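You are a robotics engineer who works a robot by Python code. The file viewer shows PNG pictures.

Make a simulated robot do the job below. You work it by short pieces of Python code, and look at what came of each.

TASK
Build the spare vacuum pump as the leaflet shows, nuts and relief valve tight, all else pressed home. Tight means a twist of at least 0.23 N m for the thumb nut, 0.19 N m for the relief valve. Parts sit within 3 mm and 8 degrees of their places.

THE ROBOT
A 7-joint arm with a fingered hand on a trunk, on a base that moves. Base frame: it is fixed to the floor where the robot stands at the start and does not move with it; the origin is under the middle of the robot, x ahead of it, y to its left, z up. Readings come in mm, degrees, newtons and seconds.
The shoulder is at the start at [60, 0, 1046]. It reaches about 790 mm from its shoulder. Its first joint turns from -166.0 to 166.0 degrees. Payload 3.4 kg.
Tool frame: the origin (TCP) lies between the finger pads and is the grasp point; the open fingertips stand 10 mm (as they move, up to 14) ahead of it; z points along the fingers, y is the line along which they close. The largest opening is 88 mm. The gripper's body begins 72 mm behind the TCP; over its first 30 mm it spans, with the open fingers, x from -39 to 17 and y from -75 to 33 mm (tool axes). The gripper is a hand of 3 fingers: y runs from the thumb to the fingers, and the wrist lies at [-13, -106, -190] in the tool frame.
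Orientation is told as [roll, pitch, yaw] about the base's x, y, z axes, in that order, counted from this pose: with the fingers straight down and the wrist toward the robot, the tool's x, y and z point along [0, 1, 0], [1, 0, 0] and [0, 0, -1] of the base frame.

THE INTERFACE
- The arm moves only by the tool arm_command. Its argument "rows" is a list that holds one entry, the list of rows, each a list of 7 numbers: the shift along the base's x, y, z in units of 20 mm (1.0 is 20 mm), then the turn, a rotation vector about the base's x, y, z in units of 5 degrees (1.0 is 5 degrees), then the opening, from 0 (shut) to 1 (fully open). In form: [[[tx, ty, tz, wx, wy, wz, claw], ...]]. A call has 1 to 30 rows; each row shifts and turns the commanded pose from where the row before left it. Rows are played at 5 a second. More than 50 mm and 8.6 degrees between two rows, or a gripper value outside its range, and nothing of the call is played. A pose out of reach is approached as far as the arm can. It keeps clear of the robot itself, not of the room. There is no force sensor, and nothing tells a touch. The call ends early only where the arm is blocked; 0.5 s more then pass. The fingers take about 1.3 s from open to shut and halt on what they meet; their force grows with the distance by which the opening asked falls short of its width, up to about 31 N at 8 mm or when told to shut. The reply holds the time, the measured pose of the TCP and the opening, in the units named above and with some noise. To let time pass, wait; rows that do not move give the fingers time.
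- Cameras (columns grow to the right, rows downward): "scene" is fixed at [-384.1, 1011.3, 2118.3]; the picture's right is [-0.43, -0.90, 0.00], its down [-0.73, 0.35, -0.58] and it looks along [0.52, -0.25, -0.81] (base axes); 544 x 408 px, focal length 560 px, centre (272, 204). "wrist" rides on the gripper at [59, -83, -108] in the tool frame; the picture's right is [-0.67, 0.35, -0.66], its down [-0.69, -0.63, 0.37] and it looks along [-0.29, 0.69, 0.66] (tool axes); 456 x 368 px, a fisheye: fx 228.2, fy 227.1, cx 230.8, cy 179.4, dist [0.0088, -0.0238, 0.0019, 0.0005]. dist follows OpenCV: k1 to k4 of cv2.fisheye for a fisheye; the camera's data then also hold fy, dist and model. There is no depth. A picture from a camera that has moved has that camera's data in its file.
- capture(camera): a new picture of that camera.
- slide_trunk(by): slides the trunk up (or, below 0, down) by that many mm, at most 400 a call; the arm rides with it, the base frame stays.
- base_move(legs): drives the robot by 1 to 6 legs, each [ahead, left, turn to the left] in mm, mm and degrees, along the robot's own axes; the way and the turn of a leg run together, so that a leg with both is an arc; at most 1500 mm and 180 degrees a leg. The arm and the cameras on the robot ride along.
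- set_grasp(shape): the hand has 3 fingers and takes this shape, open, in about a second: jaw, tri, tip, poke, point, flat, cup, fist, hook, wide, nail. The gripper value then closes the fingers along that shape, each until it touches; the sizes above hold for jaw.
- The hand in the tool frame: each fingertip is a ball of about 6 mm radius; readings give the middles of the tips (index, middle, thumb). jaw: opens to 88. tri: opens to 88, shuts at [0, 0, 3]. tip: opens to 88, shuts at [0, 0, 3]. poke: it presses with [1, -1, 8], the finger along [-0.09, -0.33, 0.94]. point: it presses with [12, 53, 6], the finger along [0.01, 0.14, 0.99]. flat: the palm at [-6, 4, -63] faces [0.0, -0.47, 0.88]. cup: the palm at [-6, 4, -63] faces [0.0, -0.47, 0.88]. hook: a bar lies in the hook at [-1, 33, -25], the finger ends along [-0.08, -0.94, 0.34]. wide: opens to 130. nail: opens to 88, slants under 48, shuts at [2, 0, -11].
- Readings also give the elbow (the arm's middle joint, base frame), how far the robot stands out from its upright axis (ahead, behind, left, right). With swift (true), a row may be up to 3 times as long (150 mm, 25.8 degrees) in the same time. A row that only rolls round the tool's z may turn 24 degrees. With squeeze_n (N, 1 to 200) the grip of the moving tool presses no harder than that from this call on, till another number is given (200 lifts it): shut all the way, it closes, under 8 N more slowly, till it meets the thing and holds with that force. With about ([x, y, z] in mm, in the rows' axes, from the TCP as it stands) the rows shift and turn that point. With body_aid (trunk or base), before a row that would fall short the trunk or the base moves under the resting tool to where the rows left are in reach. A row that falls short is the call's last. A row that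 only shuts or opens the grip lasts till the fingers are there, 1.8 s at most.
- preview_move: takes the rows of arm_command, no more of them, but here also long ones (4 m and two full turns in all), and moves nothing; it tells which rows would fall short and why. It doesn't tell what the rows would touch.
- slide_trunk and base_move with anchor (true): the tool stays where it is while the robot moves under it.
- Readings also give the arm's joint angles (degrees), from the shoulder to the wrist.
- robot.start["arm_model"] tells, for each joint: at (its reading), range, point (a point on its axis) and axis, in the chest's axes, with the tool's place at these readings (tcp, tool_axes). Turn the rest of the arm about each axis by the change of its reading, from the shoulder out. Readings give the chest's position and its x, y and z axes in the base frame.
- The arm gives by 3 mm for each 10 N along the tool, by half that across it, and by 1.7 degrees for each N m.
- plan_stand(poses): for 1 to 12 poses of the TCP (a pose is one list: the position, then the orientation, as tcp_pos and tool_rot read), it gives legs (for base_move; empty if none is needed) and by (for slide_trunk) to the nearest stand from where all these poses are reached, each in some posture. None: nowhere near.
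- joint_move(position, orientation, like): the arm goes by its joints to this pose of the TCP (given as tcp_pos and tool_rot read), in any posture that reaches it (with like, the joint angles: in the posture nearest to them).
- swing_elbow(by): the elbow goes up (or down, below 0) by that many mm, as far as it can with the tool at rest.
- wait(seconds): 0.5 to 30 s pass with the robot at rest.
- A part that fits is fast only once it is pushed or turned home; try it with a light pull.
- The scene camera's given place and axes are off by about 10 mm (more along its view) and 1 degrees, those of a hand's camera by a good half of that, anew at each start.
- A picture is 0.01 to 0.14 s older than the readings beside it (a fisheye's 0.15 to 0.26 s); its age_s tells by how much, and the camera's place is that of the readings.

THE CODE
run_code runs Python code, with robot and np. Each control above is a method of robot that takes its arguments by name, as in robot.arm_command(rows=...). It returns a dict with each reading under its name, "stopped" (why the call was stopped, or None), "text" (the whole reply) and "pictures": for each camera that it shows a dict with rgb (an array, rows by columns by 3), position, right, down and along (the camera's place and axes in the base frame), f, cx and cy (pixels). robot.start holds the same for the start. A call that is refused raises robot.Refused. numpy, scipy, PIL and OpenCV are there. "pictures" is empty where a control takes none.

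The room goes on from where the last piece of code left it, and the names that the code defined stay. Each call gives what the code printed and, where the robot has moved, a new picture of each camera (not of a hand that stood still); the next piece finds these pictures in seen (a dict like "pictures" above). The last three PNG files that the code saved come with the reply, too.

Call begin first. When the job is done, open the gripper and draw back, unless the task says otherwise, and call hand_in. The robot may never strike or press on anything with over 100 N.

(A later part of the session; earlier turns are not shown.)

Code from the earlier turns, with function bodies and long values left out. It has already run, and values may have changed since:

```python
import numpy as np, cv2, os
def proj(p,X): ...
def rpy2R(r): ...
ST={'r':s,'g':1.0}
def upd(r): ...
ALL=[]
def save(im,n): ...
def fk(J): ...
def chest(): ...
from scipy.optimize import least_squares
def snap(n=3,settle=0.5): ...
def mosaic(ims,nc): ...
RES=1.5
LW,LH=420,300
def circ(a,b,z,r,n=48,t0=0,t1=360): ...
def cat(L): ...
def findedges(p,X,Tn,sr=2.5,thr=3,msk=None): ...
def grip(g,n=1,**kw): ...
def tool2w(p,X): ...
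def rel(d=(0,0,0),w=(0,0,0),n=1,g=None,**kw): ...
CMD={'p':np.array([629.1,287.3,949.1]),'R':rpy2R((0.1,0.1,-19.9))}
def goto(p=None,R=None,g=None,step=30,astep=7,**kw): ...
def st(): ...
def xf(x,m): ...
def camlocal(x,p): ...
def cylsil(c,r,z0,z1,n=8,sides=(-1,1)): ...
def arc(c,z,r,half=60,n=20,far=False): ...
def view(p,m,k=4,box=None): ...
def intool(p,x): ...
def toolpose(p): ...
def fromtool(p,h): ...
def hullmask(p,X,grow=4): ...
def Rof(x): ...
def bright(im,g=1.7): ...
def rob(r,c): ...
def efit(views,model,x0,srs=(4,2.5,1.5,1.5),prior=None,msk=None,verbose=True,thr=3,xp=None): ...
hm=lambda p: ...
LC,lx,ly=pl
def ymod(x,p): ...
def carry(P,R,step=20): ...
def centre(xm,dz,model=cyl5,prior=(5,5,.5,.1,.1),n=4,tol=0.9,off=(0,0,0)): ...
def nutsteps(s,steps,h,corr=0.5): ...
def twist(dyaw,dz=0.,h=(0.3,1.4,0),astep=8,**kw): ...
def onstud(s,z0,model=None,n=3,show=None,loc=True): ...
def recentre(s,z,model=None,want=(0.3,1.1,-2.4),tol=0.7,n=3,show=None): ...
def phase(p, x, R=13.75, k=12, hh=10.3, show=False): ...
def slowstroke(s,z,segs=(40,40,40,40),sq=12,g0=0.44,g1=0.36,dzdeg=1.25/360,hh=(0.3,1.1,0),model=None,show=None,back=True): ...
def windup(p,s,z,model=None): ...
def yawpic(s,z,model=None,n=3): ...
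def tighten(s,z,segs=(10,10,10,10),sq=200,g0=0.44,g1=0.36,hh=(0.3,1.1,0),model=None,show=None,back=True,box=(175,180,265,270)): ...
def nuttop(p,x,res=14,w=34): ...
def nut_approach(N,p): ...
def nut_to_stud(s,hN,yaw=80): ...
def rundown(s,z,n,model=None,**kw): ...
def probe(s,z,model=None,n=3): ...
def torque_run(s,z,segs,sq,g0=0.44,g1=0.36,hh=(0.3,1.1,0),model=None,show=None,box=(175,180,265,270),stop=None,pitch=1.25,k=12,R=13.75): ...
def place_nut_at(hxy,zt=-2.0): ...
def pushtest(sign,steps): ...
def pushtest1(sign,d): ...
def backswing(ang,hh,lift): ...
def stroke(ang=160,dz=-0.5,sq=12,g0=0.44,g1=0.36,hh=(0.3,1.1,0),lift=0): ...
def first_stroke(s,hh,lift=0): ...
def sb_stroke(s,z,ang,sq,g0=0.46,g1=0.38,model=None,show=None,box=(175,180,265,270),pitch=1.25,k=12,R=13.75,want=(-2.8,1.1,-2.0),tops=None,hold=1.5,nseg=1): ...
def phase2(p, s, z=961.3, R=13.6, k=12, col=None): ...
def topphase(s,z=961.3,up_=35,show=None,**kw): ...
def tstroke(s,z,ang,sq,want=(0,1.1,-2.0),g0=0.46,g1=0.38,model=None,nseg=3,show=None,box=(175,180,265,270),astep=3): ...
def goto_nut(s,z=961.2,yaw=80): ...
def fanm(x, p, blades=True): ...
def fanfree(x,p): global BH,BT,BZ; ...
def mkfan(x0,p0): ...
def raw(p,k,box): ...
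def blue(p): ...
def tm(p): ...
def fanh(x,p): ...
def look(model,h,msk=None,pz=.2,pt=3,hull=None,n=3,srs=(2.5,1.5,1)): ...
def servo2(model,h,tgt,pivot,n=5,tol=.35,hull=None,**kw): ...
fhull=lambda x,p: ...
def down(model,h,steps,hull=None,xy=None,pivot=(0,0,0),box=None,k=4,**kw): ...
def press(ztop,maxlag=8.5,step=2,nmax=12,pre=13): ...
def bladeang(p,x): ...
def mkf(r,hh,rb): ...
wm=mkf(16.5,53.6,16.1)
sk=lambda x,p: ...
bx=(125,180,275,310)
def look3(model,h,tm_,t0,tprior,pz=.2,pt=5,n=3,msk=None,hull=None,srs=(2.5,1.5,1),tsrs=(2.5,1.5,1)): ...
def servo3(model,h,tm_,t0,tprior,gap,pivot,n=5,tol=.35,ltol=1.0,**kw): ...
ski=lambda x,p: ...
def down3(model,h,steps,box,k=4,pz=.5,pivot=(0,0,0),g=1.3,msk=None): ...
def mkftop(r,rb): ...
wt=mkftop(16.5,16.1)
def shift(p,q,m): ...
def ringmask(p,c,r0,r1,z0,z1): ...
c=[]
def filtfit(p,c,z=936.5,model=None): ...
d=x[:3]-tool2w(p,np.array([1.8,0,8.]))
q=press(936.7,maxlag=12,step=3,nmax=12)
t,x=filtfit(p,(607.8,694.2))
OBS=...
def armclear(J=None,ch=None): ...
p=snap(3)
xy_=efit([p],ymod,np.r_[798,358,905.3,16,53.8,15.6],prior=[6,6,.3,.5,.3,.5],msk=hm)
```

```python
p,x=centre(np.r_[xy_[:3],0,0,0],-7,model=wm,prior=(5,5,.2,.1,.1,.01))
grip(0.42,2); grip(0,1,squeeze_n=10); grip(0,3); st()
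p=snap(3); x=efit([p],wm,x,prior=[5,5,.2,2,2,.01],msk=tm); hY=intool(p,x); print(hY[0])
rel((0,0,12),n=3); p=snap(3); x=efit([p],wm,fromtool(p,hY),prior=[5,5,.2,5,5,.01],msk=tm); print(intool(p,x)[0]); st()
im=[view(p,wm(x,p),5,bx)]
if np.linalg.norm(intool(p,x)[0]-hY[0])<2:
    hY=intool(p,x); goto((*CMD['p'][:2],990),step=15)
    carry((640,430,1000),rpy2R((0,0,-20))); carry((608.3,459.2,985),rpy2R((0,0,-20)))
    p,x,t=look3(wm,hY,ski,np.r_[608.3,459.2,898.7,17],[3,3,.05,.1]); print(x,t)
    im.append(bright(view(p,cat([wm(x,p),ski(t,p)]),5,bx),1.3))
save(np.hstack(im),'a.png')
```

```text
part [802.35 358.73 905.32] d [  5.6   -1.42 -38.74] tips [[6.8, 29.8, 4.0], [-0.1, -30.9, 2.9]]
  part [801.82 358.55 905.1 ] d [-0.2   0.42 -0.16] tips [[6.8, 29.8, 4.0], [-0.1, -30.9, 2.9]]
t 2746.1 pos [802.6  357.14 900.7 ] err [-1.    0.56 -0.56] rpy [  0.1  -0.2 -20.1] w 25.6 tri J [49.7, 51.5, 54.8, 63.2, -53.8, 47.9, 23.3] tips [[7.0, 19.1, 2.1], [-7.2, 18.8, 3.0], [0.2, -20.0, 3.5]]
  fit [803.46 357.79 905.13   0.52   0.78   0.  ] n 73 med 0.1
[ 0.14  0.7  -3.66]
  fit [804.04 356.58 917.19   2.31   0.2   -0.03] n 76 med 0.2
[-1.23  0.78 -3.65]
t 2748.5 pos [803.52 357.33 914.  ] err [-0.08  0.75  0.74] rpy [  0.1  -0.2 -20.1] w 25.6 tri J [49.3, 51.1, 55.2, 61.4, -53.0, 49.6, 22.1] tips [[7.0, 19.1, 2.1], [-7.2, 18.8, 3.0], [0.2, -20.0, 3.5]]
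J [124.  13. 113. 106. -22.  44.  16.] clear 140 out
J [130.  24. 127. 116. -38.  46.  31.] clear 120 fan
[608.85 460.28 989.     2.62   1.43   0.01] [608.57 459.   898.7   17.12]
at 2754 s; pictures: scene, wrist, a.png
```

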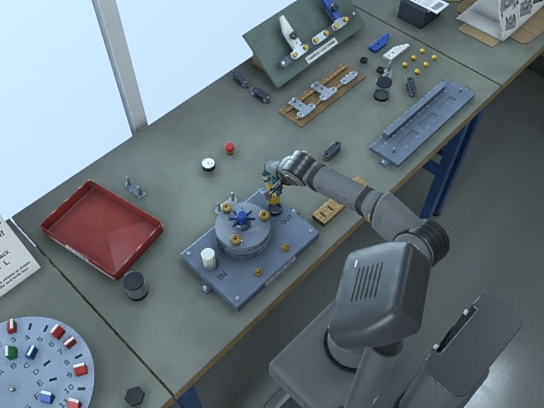

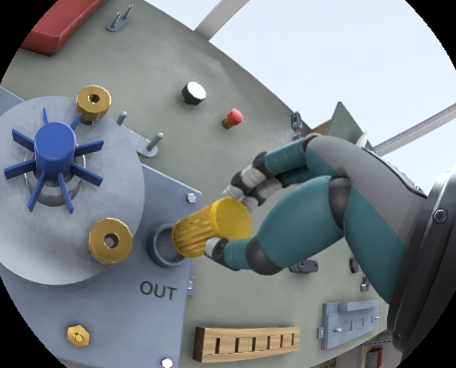

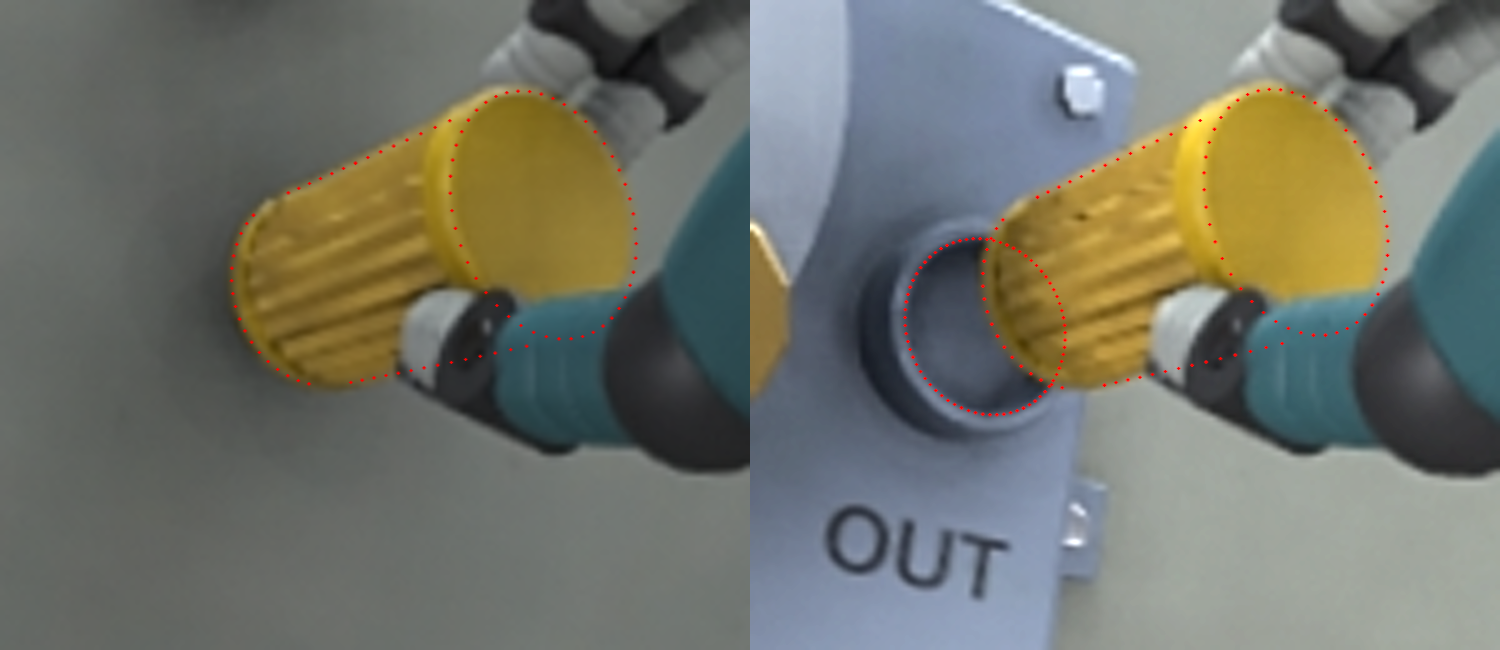

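```python
def chan(p,f):
    q=dict(p); g=np.clip(f(p['rgb'].astype(np.float32)),0,255); q['rgb']=np.dstack([g]*3).astype(np.uint8); q['fl']=np.dstack([g]*3).astype(np.float32); return q
yel=lambda f: (f[...,0]+f[...,1])/2-f[...,2]+60
def ysil(x,p):
    c=camlocal(x,p); t=np.degrees(np.arctan2(c[1],c[0]))
    return xf(x,cat([circ(0,0,0,16.5,36,t+85,t+275),cylsil(c,16.5,-4,0,3),arc(c,-53.6,16.2,70,18),cylsil(c,16.0,-51,-8,14)]))
def look4(model,h,tm_,t0,tprior,ch=None,pz=.2,pt=5,n=3,srs=(3,2,1.5),tsrs=(2,1.5,1)):
    p=snap(n); m=tm(p); x=efit([chan(p,ch) if ch else p],model,fromtool(p,h),prior=[3,3,pz,pt,pt,.01],msk=m,srs=srs,verbose=False)
    t=efit([p],tm_,np.array(t0,float),prior=tprior,msk=hullmask(p,model(x,p)[0],3),srs=tsrs,verbose=False)
    return p,x,t
def servo4(model,h,tm_,t0,tprior,gap,pivot,n=5,tol=.45,ltol=1.3,gain=.7,**kw):
    for i in range(n):
        p,x,t=look4(model,h,tm_,t0,tprior,**kw); pv=x[:3]+Rof(x)@np.array(pivot,float); d=t[:3]+[0,0,gap]-pv
        print('  part',x[:5],'tgt',t[:5],'d',d,'h',intool(p,x)[0])
        tl=np.hypot(*x[3:5])
        if (np.hypot(*d[:2])<tol and abs(d[2])<1.5 and tl<ltol) or i==n-1: break
        w=np.zeros(3)
        if tl>=ltol:
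            w=-np.r_[x[3:5],0]*0.8; r=pv-toolpose(p)[0]; d=d-np.cross(np.radians(w),r)
        rel(d*(1 if np.linalg.norm(d)>3 or tl>=ltol else gain),w,n=max(int(np.ceil(np.linalg.norm(d)/8)),int(tl/2)+1))
    return p,x,t
x=efit([chan(p,yel)],ysil,x*[1,1,1,0,0,1],prior=[3,3,.2,5,5,.01],msk=tm(p),srs=(3,2,1.5)); hY=intool(p,x)
im=[view(chan(p,yel),ysil(x,p),5,bx)]
OUT0=np.r_[608.5,459.0,898.7,17]
p,x,t=servo4(ysil,hY,ski,OUT0,[2,2,.05,.05],18,(0,0,-53.6),ch=yel)
im.append(bright(view(p,cat([ysil(x,p),ski(t,p)]),5,bx),1.3)); save(np.hstack(im),'a.png')
```

```text
fit [609.05 461.58 989.1    1.2    1.08   0.01] n 75 med 0.12
  part [609.05 461.67 989.2    1.13   0.97] tgt [608.46 459.09 898.7   17.05] d [  0.32  -3.64 -18.92] h [-0.07  1.07 -3.81]
  part [607.78 457.89 968.73   0.16   0.25] tgt [608.12 458.43 898.7   16.99] d [0.57 0.39 1.57] h [-0.05  1.12 -3.82]
  part [608.47 460.01 970.45   0.08   0.29] tgt [608.57 459.8  898.7   17.01] d [ 0.36 -0.29 -0.15] h [ 0.    1.11 -3.81]
  part [608.69 459.67 970.37   0.17   0.28] tgt [608.61 459.93 898.7   17.01] d [ 0.18  0.1  -0.07] h [-0.05  1.18 -3.78]
at 2759 s; pictures: scene, wrist, a.png
```

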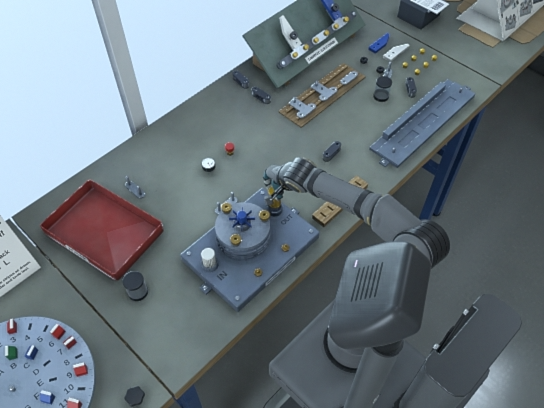

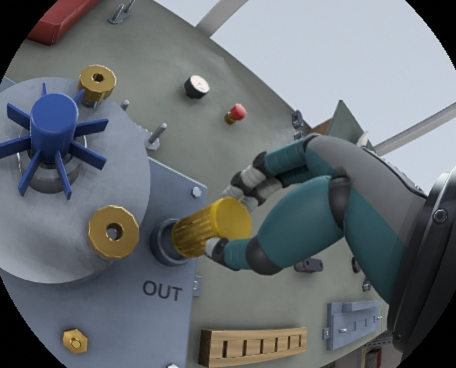

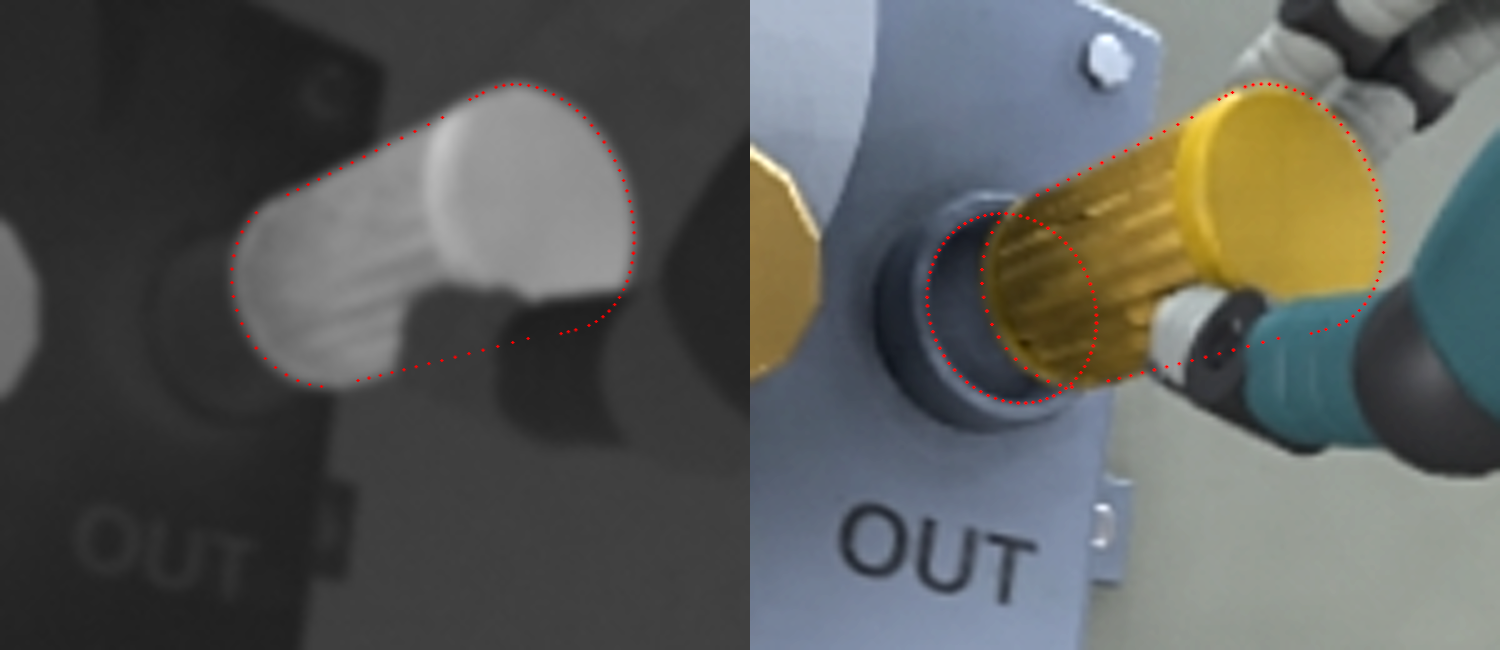

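```python
hY=intool(p,x)
p,x,t=servo4(ysil,hY,ski,np.r_[t[:2],898.7,17],[1,1,.05,.05],5,(0,0,-53.6),ch=yel,tsrs=(1.5,1),ltol=2,n=4,tol=.6)
def ytop(x,p):
    c=camlocal(x,p); t=np.degrees(np.arctan2(c[1],c[0]))
    return xf(x,cat([circ(0,0,0,16.5,36,t+85,t+275),cylsil(c,16.5,-4,0,3),cylsil(c,16.0,-36,-8,14)]))
def down4(model,h,steps,box,ch=None,k=3,pz=.5,pivot=(0,0,0),g=1.3):
    ims=[]
    for dz in steps:
        rel((0,0,-dz),n=max(1,int(abs(dz)/2))); p=snap(2); x=efit([chan(p,ch) if ch else p],model,fromtool(p,h),prior=[3,3,pz,5,5,.01],msk=tm(p),srs=(2.5,1.5,1),verbose=False)
        print('  tcp',round(p['tp'][2],1),'cmd',round(CMD['p'][2],1),'part',x[:5],'pv',x[:3]+Rof(x)@np.array(pivot,float),'h',intool(p,x)[0],p['tips'][[0,2]].tolist())
        ims.append(bright(view(p,model(x,p),k,box),g))
    return p,x,ims
p,x,ims=down4(ytop,hY,[4,2.5,2.5],bx,ch=yel,k=4,pivot=(0,0,-53.6))
save(mosaic(ims,3),'a.png')
```

```text
part [608.55 459.8  970.43   0.03   0.12] tgt [608.61 459.92 898.7   17.01] d [  0.17   0.09 -13.13] h [ 0.02  1.   -3.84]
  part [608.65 457.69 957.74   0.1    0.04] tgt [608.54 458.89 898.7   17.  ] d [-0.08  1.11 -0.44] h [-0.05  0.97 -3.85]
  part [608.43 459.12 957.3    0.32   0.27] tgt [608.61 459.93 898.7   17.  ] d [ 0.43  0.52 -0.  ] h [-0.1   1.07 -3.83]
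  part [608.4  459.14 957.3    0.19   0.26] tgt [608.61 459.93 898.7   17.  ] d [ 0.45  0.61 -0.01] h [-0.05  1.03 -3.84]
  tcp 950.6 cmd 949.6 part [608.86 459.21 953.77  -1.81  -1.75] pv [610.49 457.52 900.22] h [ 0.09  0.73 -3.51] [[8.3, 19.0, 2.5], [-0.1, -20.1, 2.3]]
  tcp 948.2 cmd 947.1 part [609.3  459.24 951.68  -2.4   -2.1 ] pv [611.27 457.   898.16] h [ 0.16  0.27 -3.74] [[8.3, 19.0, 2.5], [-0.1, -20.1, 2.3]]
  tcp 943.7 cmd 944.6 part [608.3  459.39 947.7   -3.43  -2.52] pv [610.65 456.18 894.25] h [ 0.07  0.28 -3.6 ] [[8.3, 19.0, 2.5], [-0.1, -20.1, 2.3]]
at 2766 s; pictures: scene, wrist, a.png
```

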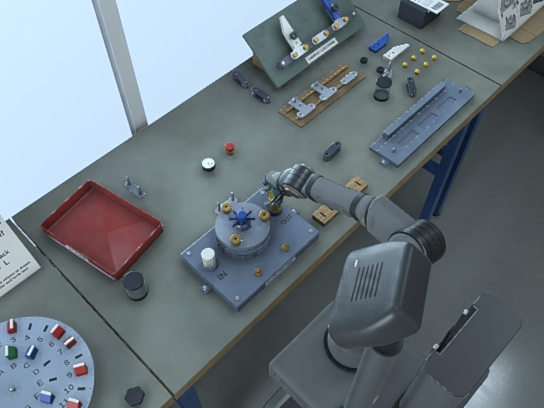

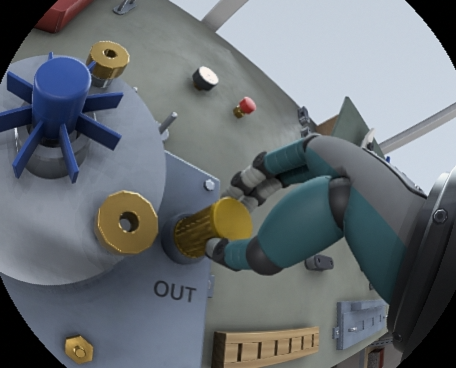

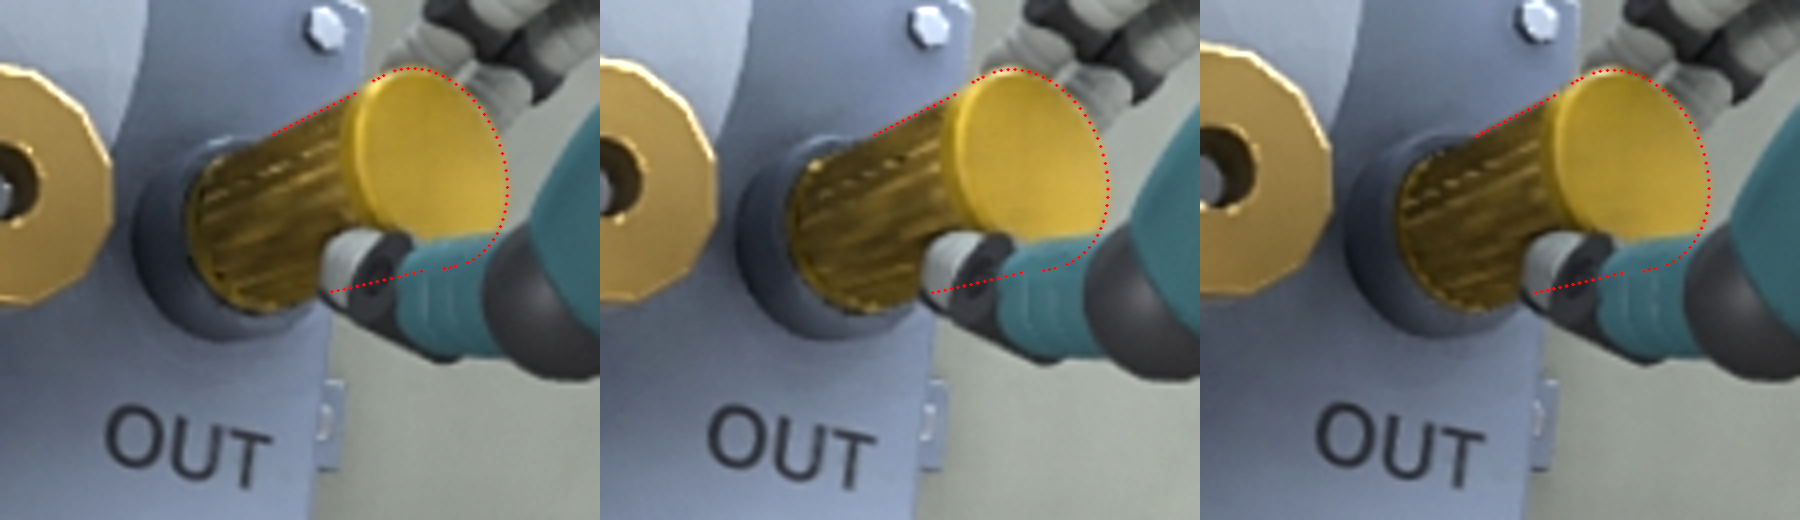

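```python
p,x,ims=down4(ytop,hY,[3,3,3,2,2,1.5],bx,ch=yel,k=3,pivot=(0,0,-53.6))
save(mosaic(ims,3),'a.png')
```

```text
tcp 940.5 cmd 941.6 part [608.58 459.52 944.68  -3.1   -1.66] pv [610.14 456.62 891.19] h [ 0.56  0.43 -3.63] [[8.3, 19.0, 2.5], [1.3, -20.1, 2.2]]
  tcp 937.7 cmd 938.6 part [609.04 460.22 942.25  -3.44  -1.95] pv [610.86 457.   888.78] h [ 0.55  0.14 -3.87] [[8.3, 19.0, 2.5], [1.3, -20.1, 2.2]]
  tcp 934.5 cmd 935.6 part [608.67 459.2  938.59  -3.95  -2.61] pv [611.1  455.5  885.17] h [ 0.5   0.11 -3.67] [[8.3, 19.0, 2.5], [1.3, -20.1, 2.2]]
  tcp 931.8 cmd 933.6 part [610.11 459.16 936.44  -3.7   -2.61] pv [612.55 455.7  883.01] h [ 0.59  0.   -3.82] [[8.3, 19.0, 2.5], [1.3, -20.1, 2.2]]
  tcp 932.3 cmd 931.6 part [609.71 458.83 936.16  -0.67  -1.17] pv [610.8  458.2  882.57] h [-0.31  1.47 -3.6 ] [[8.3, 19.0, 2.5], [-0.4, -20.1, 1.4]]
  tcp 932.0 cmd 930.1 part [609.8  458.35 935.89  -0.38  -1.28] pv [611.  458.  882.3] h [-0.53  1.56 -3.67] [[7.5, 17.1, 3.1], [-0.4, -20.1, 1.4]]
at 2773 s; pictures: scene, wrist, a.png
```

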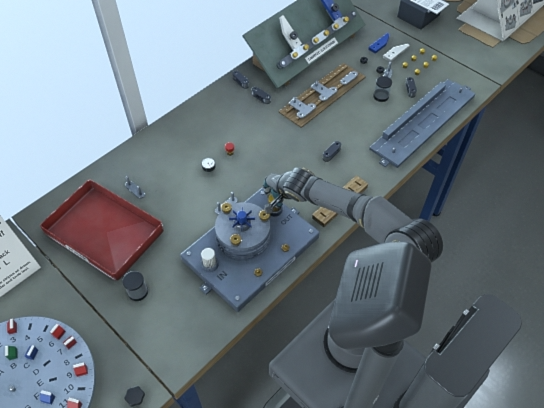

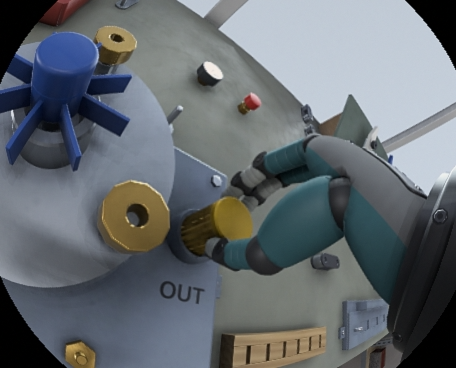

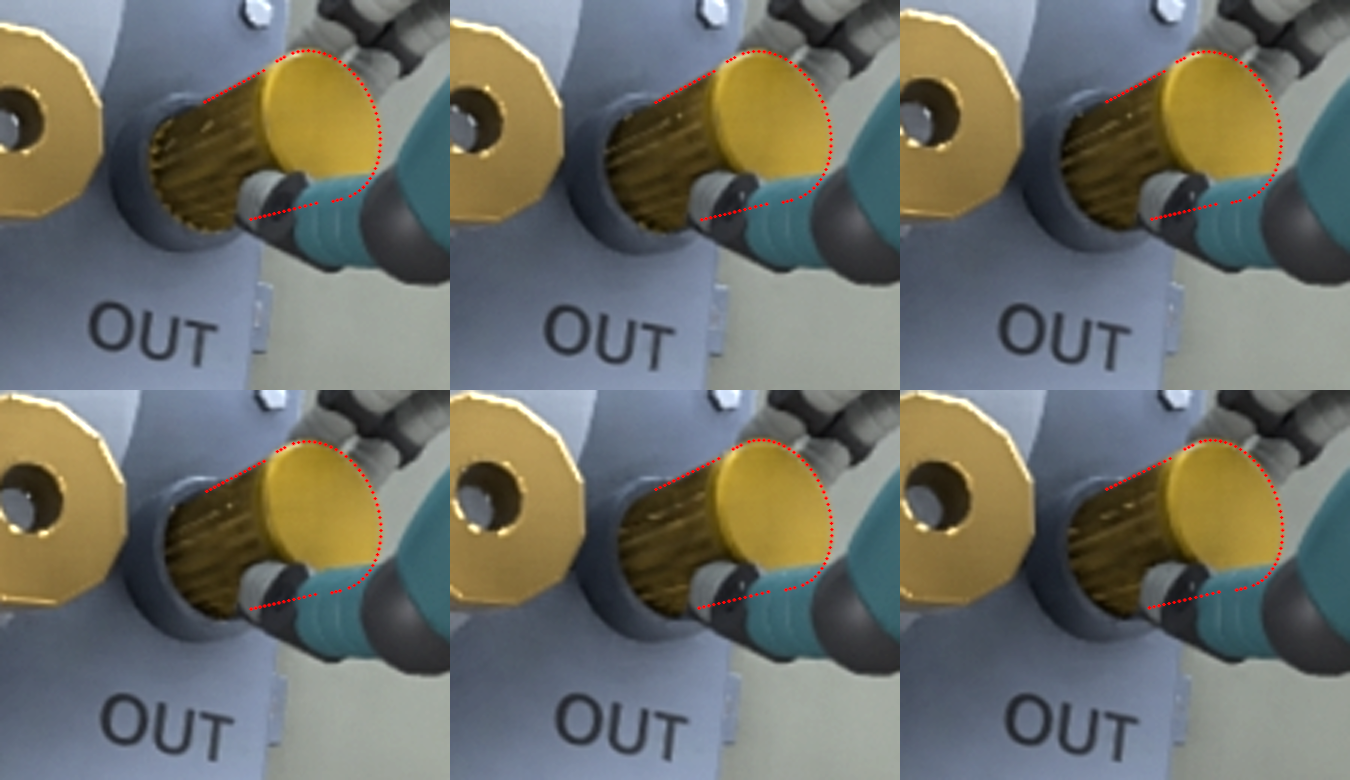

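```python
rel((0,0,1.5)); grip(0.55,3); rel((0,0,40),n=4)
upd(robot.set_grasp(shape='poke')); ST['g']=1.0
p=snap(3); t,x=filtfit(p,(608.6,459.5))
d=x[:3]-tool2w(p,np.array([1.8,0,8.])); print(d); rel((d[0]-.7,d[1],0))
q=press(936.7,maxlag=10,step=3,nmax=12)
p=snap(3); t,x=filtfit(p,(608.6,459.5))
save(np.hstack([raw(q,4,bx),view(p,cat([wt(x,p),sk(t,p)]),4,bx)]),'a.png')
upd(robot.set_grasp(shape='tri')); grip(0.55,2)
p,xx=centre(np.r_[x[:2],936.5,0,0,0],-7,model=wt,prior=(5,5,.2,.1,.1,.01),tol=.7)
grip(0.42,2); qa=snap(2); grip(0,1,squeeze_n=6); grip(0,4); st()
q0=snap(3); c=xx[:2]
mS=ringmask(q0,c,17.5,21,885,898.7)*(hullmask(q0,xf(np.r_[c,936.7,0,0,0],cat([circ(0,0,0,16),circ(0,0,-38,16)]))[0],1)>0); mS[:,:172]=0
mT=ringmask(q0,c,14,17,934,936.7)*(tm(q0)>0); mT[:,232:]=0
print('closing',shift(qa,q0,mS),shift(qa,q0,mT))
print(round(q0['tp'][2],1),round(CMD['p'][2],1))
for i in range(3):
    rel((0,0,.8)); q=snap(2); print(round(q['tp'][2],1),round(CMD['p'][2],1),shift(q0,q,mS),shift(q0,q,mT),q['tips'][[0,2]].tolist())
```

```text
fit [608.94 458.53 898.7   20.    17.  ] n 24 med 0.1
  fit [609.47 458.89 936.67   0.49  -0.5    0.  ] n 80 med 0.33
[  0.34  -2.78 -26.94]
  cmd 946.7 tcp [607.4 456.5 947.1] tip [ 2.6 -0.4  2.6] tipw [608.  459.  944.5] None
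  cmd 943.7 tcp [607.3 455.3 946.5] tip [2.8 1.  2.4] tipw [609.2 457.5 944.1] None
  cmd 940.7 tcp [608.5 455.  944.2] tip [ 2.6 -2.   1.3] tipw [607.5 458.1 942.8] None
  cmd 937.7 tcp [608.3 455.1 944.5] tip [ 1.9 -1.5  2. ] tipw [607.6 457.4 942.5] None
  cmd 934.7 tcp [608.8 454.9 944.6] tip [ 1.7 -0.8  2.2] tipw [608.7 456.8 942.4] None
  cmd 931.7 tcp [607.9 456.3 945.3] tip [ 1.7 -2.6  2.5] tipw [606.1 458.8 942.7] None
  fit [607.98 459.11 898.7   20.    17.  ] n 27 med 0.09
  fit [608.38 459.36 936.94   0.47  -0.2    0.  ] n 82 med 0.23
  part [608.79 459.29 936.53] d [  1.6    1.53 -38.36] tips [[7.0, 30.0, 4.2], [-0.5, -31.2, 3.0]]
  part [609.82 458.81 936.52] d [ 0.45  0.29 -1.64] tips [[7.0, 30.0, 4.2], [-0.5, -31.2, 3.0]]
  part [609.36 458.1  936.56] d [ 0.37  0.53 -0.67] tips [[7.0, 30.0, 4.2], [-0.5, -31.2, 3.0]]
t 2800.5 pos [610.45 457.7  932.8 ] err [-0.14  1.08  0.69] rpy [ -0.3  -1.3 -20.2] w 26.0 tri J [130.5, 20.2, 122.4, 124.3, -41.4, 33.7, 35.4] tips [[7.6, 17.8, 4.3], [-6.8, 18.1, 2.6], [-0.1, -21.8, 3.5]]
closing [-0.14  0.08] [-0.32  0.27]
932.8 932.1
932.8 932.9 [0.01 0.01] [-0. -0.] [[7.6, 17.8, 4.3], [-0.1, -21.8, 3.5]]
933.8 933.7 [0.36 0.51] [-0.4   0.05] [[7.6, 17.8, 4.3], [-0.1, -21.8, 3.5]]
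933.8 934.5 [-0.63  0.66] [-0.45  0.51] [[7.6, 17.8, 4.3], [-0.1, -21.8, 3.5]]
at 2804 s; pictures: scene, wrist, a.png
```

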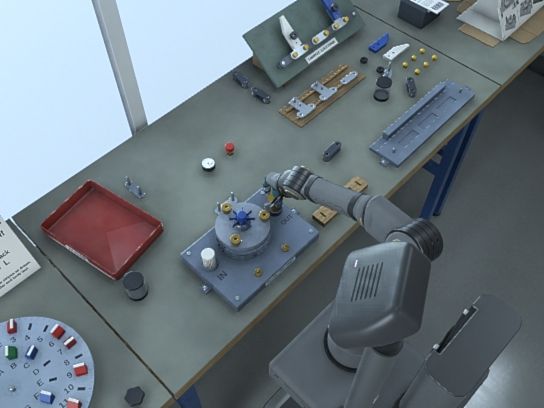

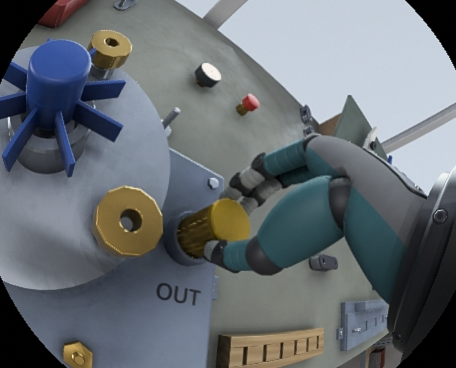

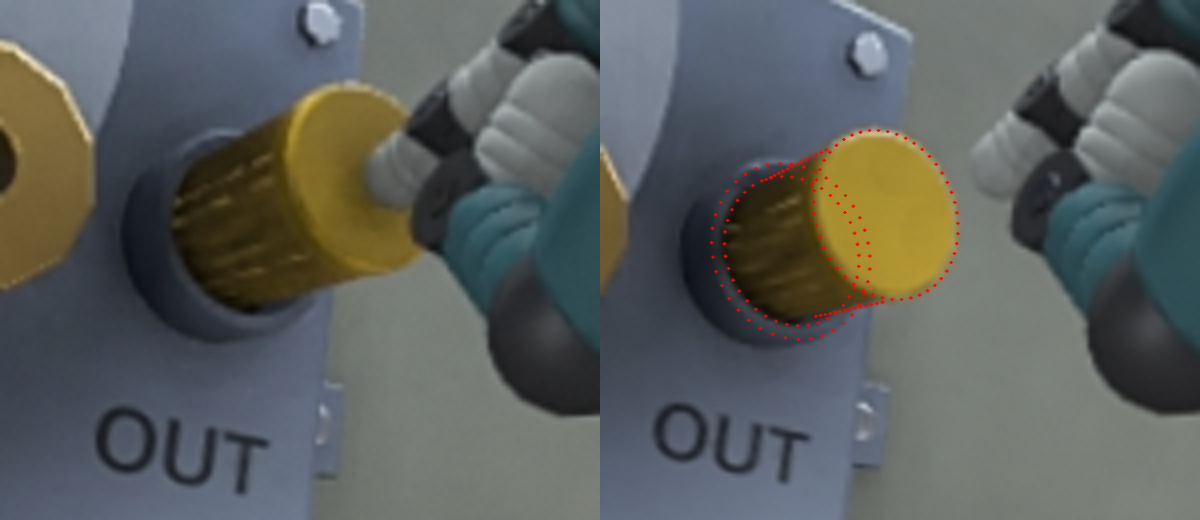

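```python
for i in range(3):
    rel((0,0,.8)); q=snap(2); print(round(q['tp'][2],1),round(CMD['p'][2],1),shift(q0,q,mS),shift(q0,q,mT),q['tips'][[0,2]].tolist())
save(np.hstack([bright(raw(q0,5,bx),1.5),bright(raw(q,5,bx),1.5)]),'a.png')
```

```text
936.2 935.3 [-0.64  1.25] [-0.39  0.35] [[7.6, 17.8, 4.3], [-0.1, -21.8, 3.5]]
935.7 936.1 [-0.67  0.74] [-0.31  0.39] [[7.6, 17.8, 4.3], [-0.1, -21.8, 3.5]]
937.0 936.9 [-1.84  1.27] [-0.35  0.33] [[7.8, 18.4, 3.8], [0.7, -22.4, 2.0]]
at 2807 s; pictures: scene, wrist, a.png
```

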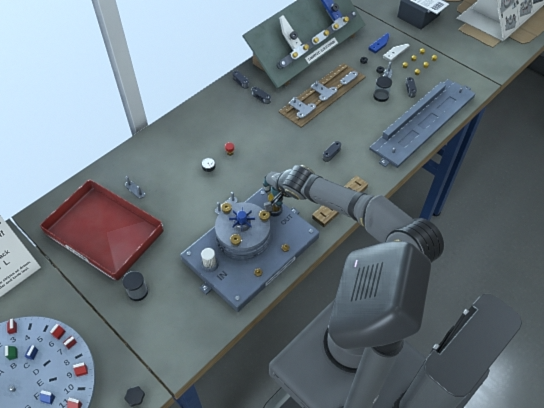

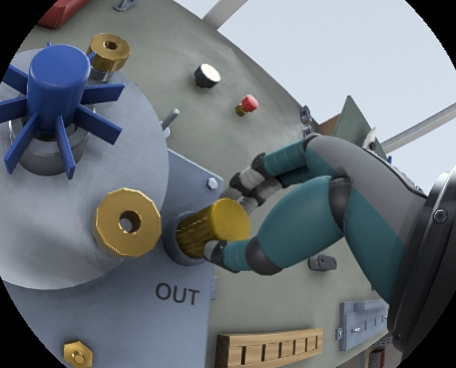

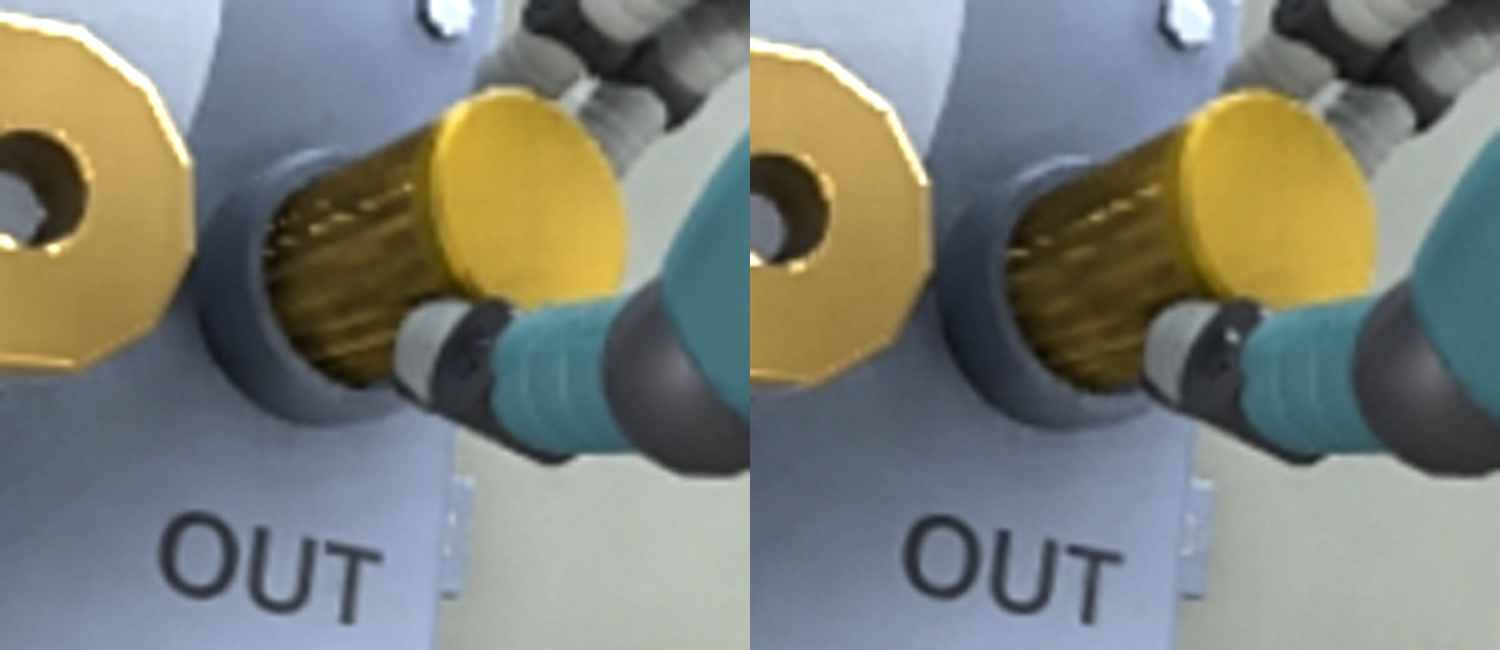

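```python
rel((0,0,-5.5),n=3); upd(robot.wait(seconds=.5)); st(); grip(0.55,3); rel((0,0,40),n=4)
upd(robot.set_grasp(shape='poke')); ST['g']=1.0
p=snap(3); t,x=filtfit(p,(608.6,459.2))
d=x[:3]-tool2w(p,np.array([1.8,0,8.])); print(d); rel((d[0]-.5,d[1]+.7,0))
q=press(936.7,maxlag=9,step=3,nmax=12)
p=snap(3); t,x=filtfit(p,(608.6,459.2))
goto((*CMD['p'][:2],1040)); upd(robot.set_grasp(shape='tri')); grip(0.75,1)
carry((620,700,1050),rpy2R((0,0,15))); carry((680,865,1000),rpy2R((0,0,35))); carry((680,865,955),rpy2R((0,0,35)))
p=snap(3); st(); save(bright(raw(p,6,(130,170,270,300)),1.5),'a.png')
```

```text
t 2808.5 pos [609.52 459.22 933.2 ] err [-1.07  2.6   1.79] rpy [ -0.3  -1.3 -20.2] w 26.6 tri J [130.8, 20.3, 122.9, 124.6, -41.8, 33.7, 36.1] tips [[7.8, 18.4, 3.8], [-6.6, 18.2, 3.9], [0.0, -21.8, 1.5]]
  fit [608.05 459.21 898.7   20.01  17.  ] n 24 med 0.14
  fit [608.34 459.42 936.36   0.27  -0.17   0.  ] n 81 med 0.27
[ -2.1   -2.03 -27.31]
  cmd 946.7 tcp [607.4 456.3 947.5] tip [1.9 0.7 3. ] tipw [608.7 457.8 944.5] None
  cmd 943.7 tcp [608.8 456.8 945.5] tip [ 1.7 -0.2  2.4] tipw [609.3 458.4 943.1] None
  cmd 940.7 tcp [608.9 455.8 946.1] tip [ 1.9 -0.8  2.1] tipw [608.8 457.9 944. ] None
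  cmd 937.7 tcp [609.  455.9 945.9] tip [ 2.  -1.1  2.1] tipw [608.7 458.1 943.8] None
  cmd 934.7 tcp [609.7 456.5 945.2] tip [ 2.  -1.1  2.1] tipw [609.4 458.7 943.1] None
  fit [608.82 458.42 898.7   20.    17.  ] n 24 med 0.11
  fit [609.23 458.7  937.09   0.47  -0.35  -0.  ] n 81 med 0.25
J [106.  14. 133. 101. -20.  52.  16.] clear 153 fan
J [111. -28. 127.  76.  35.  52. -22.] clear 164 in
J [109. -29. 127.  83.  40.  45. -27.] clear 130 in
t 2836.5 pos [679.57 867.87 956.4 ] err [-0.43  2.87  1.4 ] rpy [ 0.2 -0.3 34.9] w 66.5 tri J [109.2, -29.8, 126.2, 82.6, 40.6, 45.2, -27.1] tips [[7.2, 39.2, 2.8], [-7.0, 38.8, 3.1], [0.4, -39.3, 2.4]]
at 2836 s; pictures: scene, wrist, a.png
```

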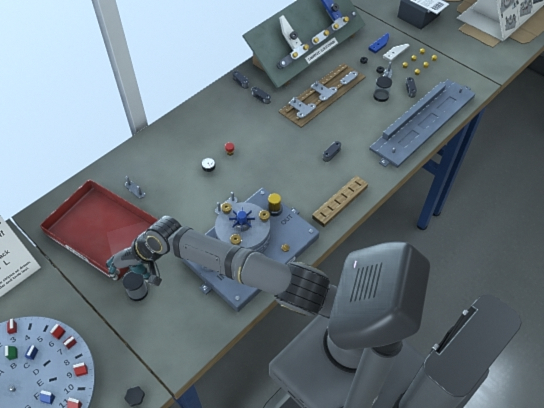

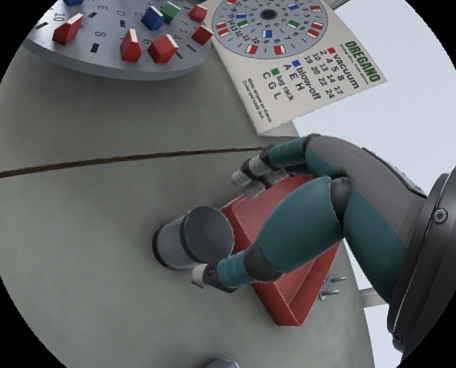

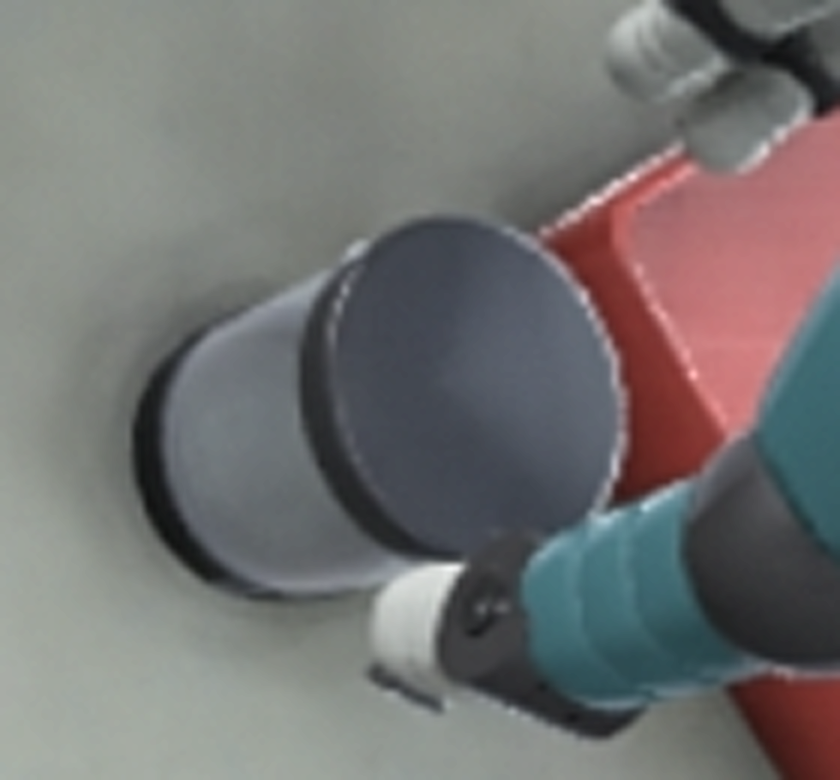

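```python
def jmod(x,p):  # a,b,z,Rtop,H,Rbot,caph
    c=p['position']-x[:3]
    return xf(np.r_[x[:3],0,0,0],cat([circ(0,0,0,x[3],48),arc(c,-x[4],x[5],70,20),arc(c,-x[6],x[3],60,12)]))
VJ1=[p]
for yw in (80,0):
    if carry((680,865,955),rpy2R((0,0,yw))): VJ1.append(snap(3))
xj=efit(VJ1,jmod,np.r_[681,866,915,24,64,25,8],prior=[6,6,4,2,4,2,3],msk=hm,srs=(5,3,2,1.5))
save(mosaic([bright(view(q,jmod(xj,q),5,(135,180,255,300)),1.4) for q in VJ1],3),'a.png')
carry((680,865,955),rpy2R((0,0,40)))
```

```text
J [136. -37. 146.  65.  55.  71. -75.] clear 127 in
J [ 92. -56.  92.  79.  51.  58.   9.] clear 127 in
  fit [693.03 863.57 913.12  26.24  61.12  24.38  15.02] n 145 med 0.32
J [102. -39. 109.  83.  61.  54. -42.] clear 129 in
at 2849 s; pictures: scene, wrist, a.png
```

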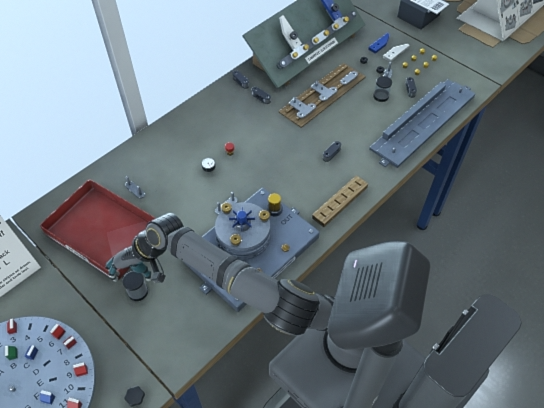

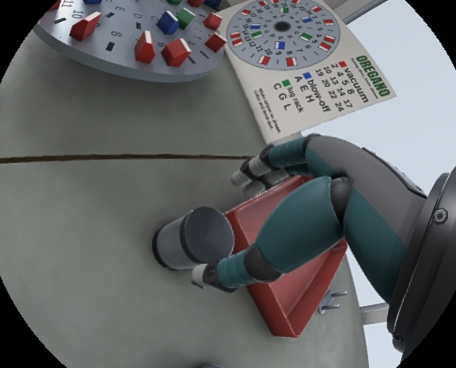

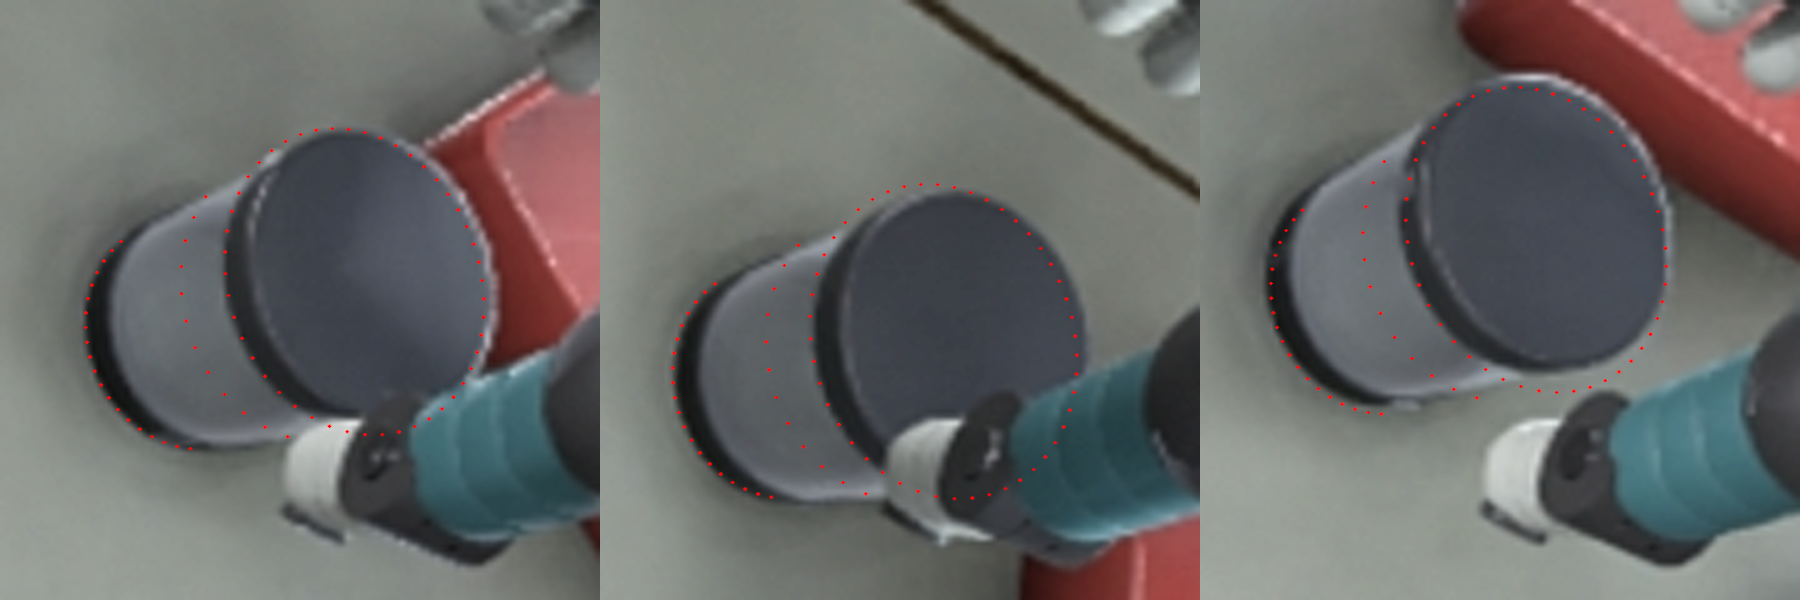

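```python
xj=efit(VJ1,jmod,np.r_[693,863.3,917.5,23.5,66,24.5,7.5],prior=[6,6,4,2,4,2,3],msk=hm,srs=(2.5,2,1.5,1))
save(mosaic([bright(view(q,jmod(xj,q),5,(135,180,255,300)),1.4) for q in VJ1],3),'a.png')
```

```text
fit [695.95 864.28 914.52  25.36  66.52  25.18   7.38] n 218 med 0.23
at 2849 s; pictures: a.png
```

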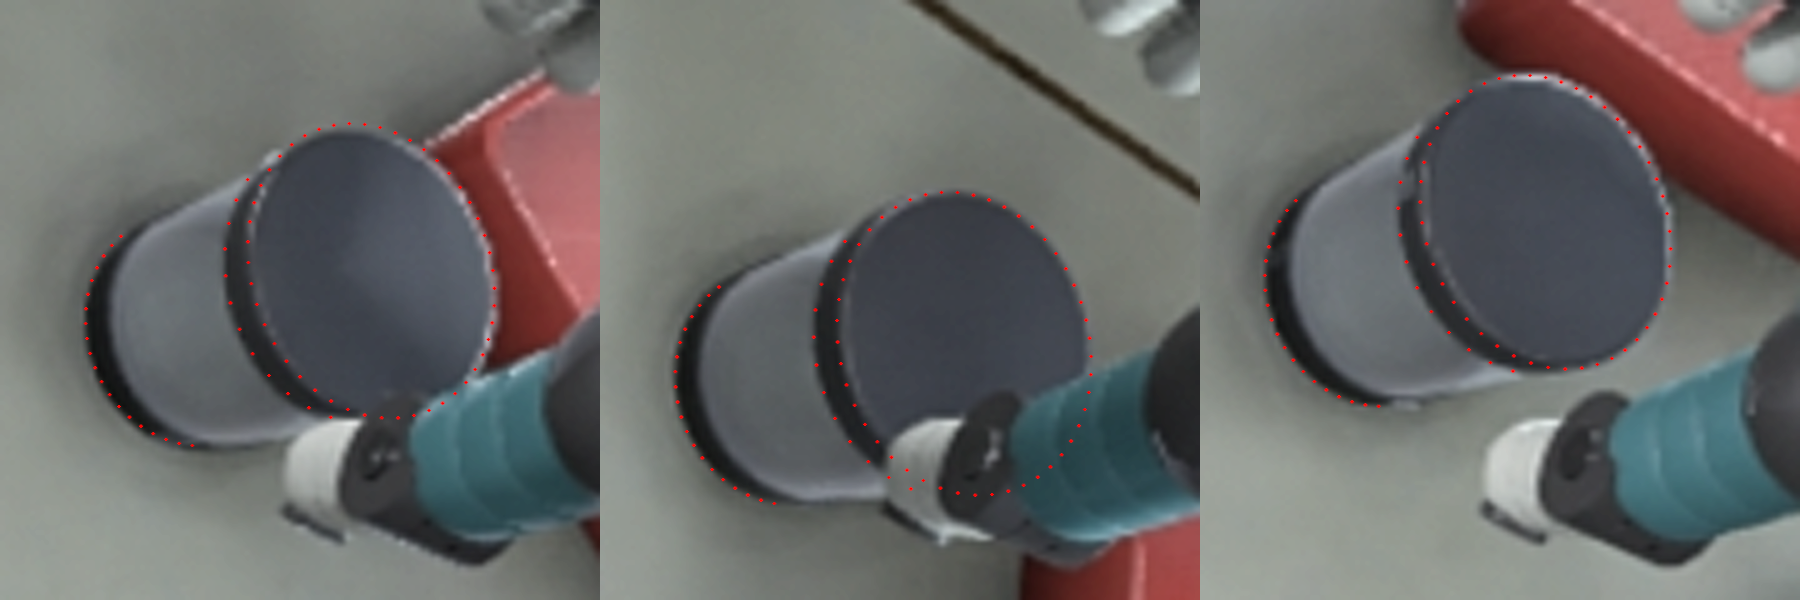

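```python
def multifit(views,model,x0,prior,srs=(2.5,1.5,1),so=.6,msk=hm):
    n=len(x0); x=np.r_[x0,np.zeros(3*len(views))]; pr=np.r_[prior,[so]*(3*len(views))]; x00=x.copy()
    def pv(i,x):
        q=dict(views[i]); q['position']=q['position']+x[n+3*i:n+3*i+3]; return q
    for sr in srs:
        E=[findedges(pv(i,x),*model(x[:n],pv(i,x)),sr,3,msk(views[i])) for i in range(len(views))]
        def f(x):
            r=[rob((((proj(pv(i,x),model(x[:n],pv(i,x))[0])-e[0])*e[1]).sum(1)*np.sqrt(np.minimum(e[3],20)/20))[e[2]],max(.3,sr/5)) for i,e in enumerate(E)]
            return np.concatenate(r+[.3*(x-x00)/pr])
        r=least_squares(f,x); x=r.x
    print('  fit',x[:n],'offs',x[n:].round(1),'med',np.median(np.abs(r.fun)).round(2)); return x[:n],[pv(i,x) for i in range(len(views))]
jm2=lambda x,p: jmod(np.r_[x[:4],x[2]-851.3,x[4],x[5]],p)
xj2,Vq=multifit(VJ1,jm2,np.r_[695,864,916,25,25,7.3],[6,6,4,2,2,3])
save(mosaic([bright(view(q,jm2(xj2,q),5,(135,180,255,300)),1.4) for q in Vq],3),'a.png')
```

```text
fit [694.76 864.19 916.67  25.05  25.29   8.05] offs [ 0.6  0.8 -0.1 -0.4  0.2  0.9 -0.2 -0.9 -0.4] med 0.13
at 2849 s; pictures: a.png
```

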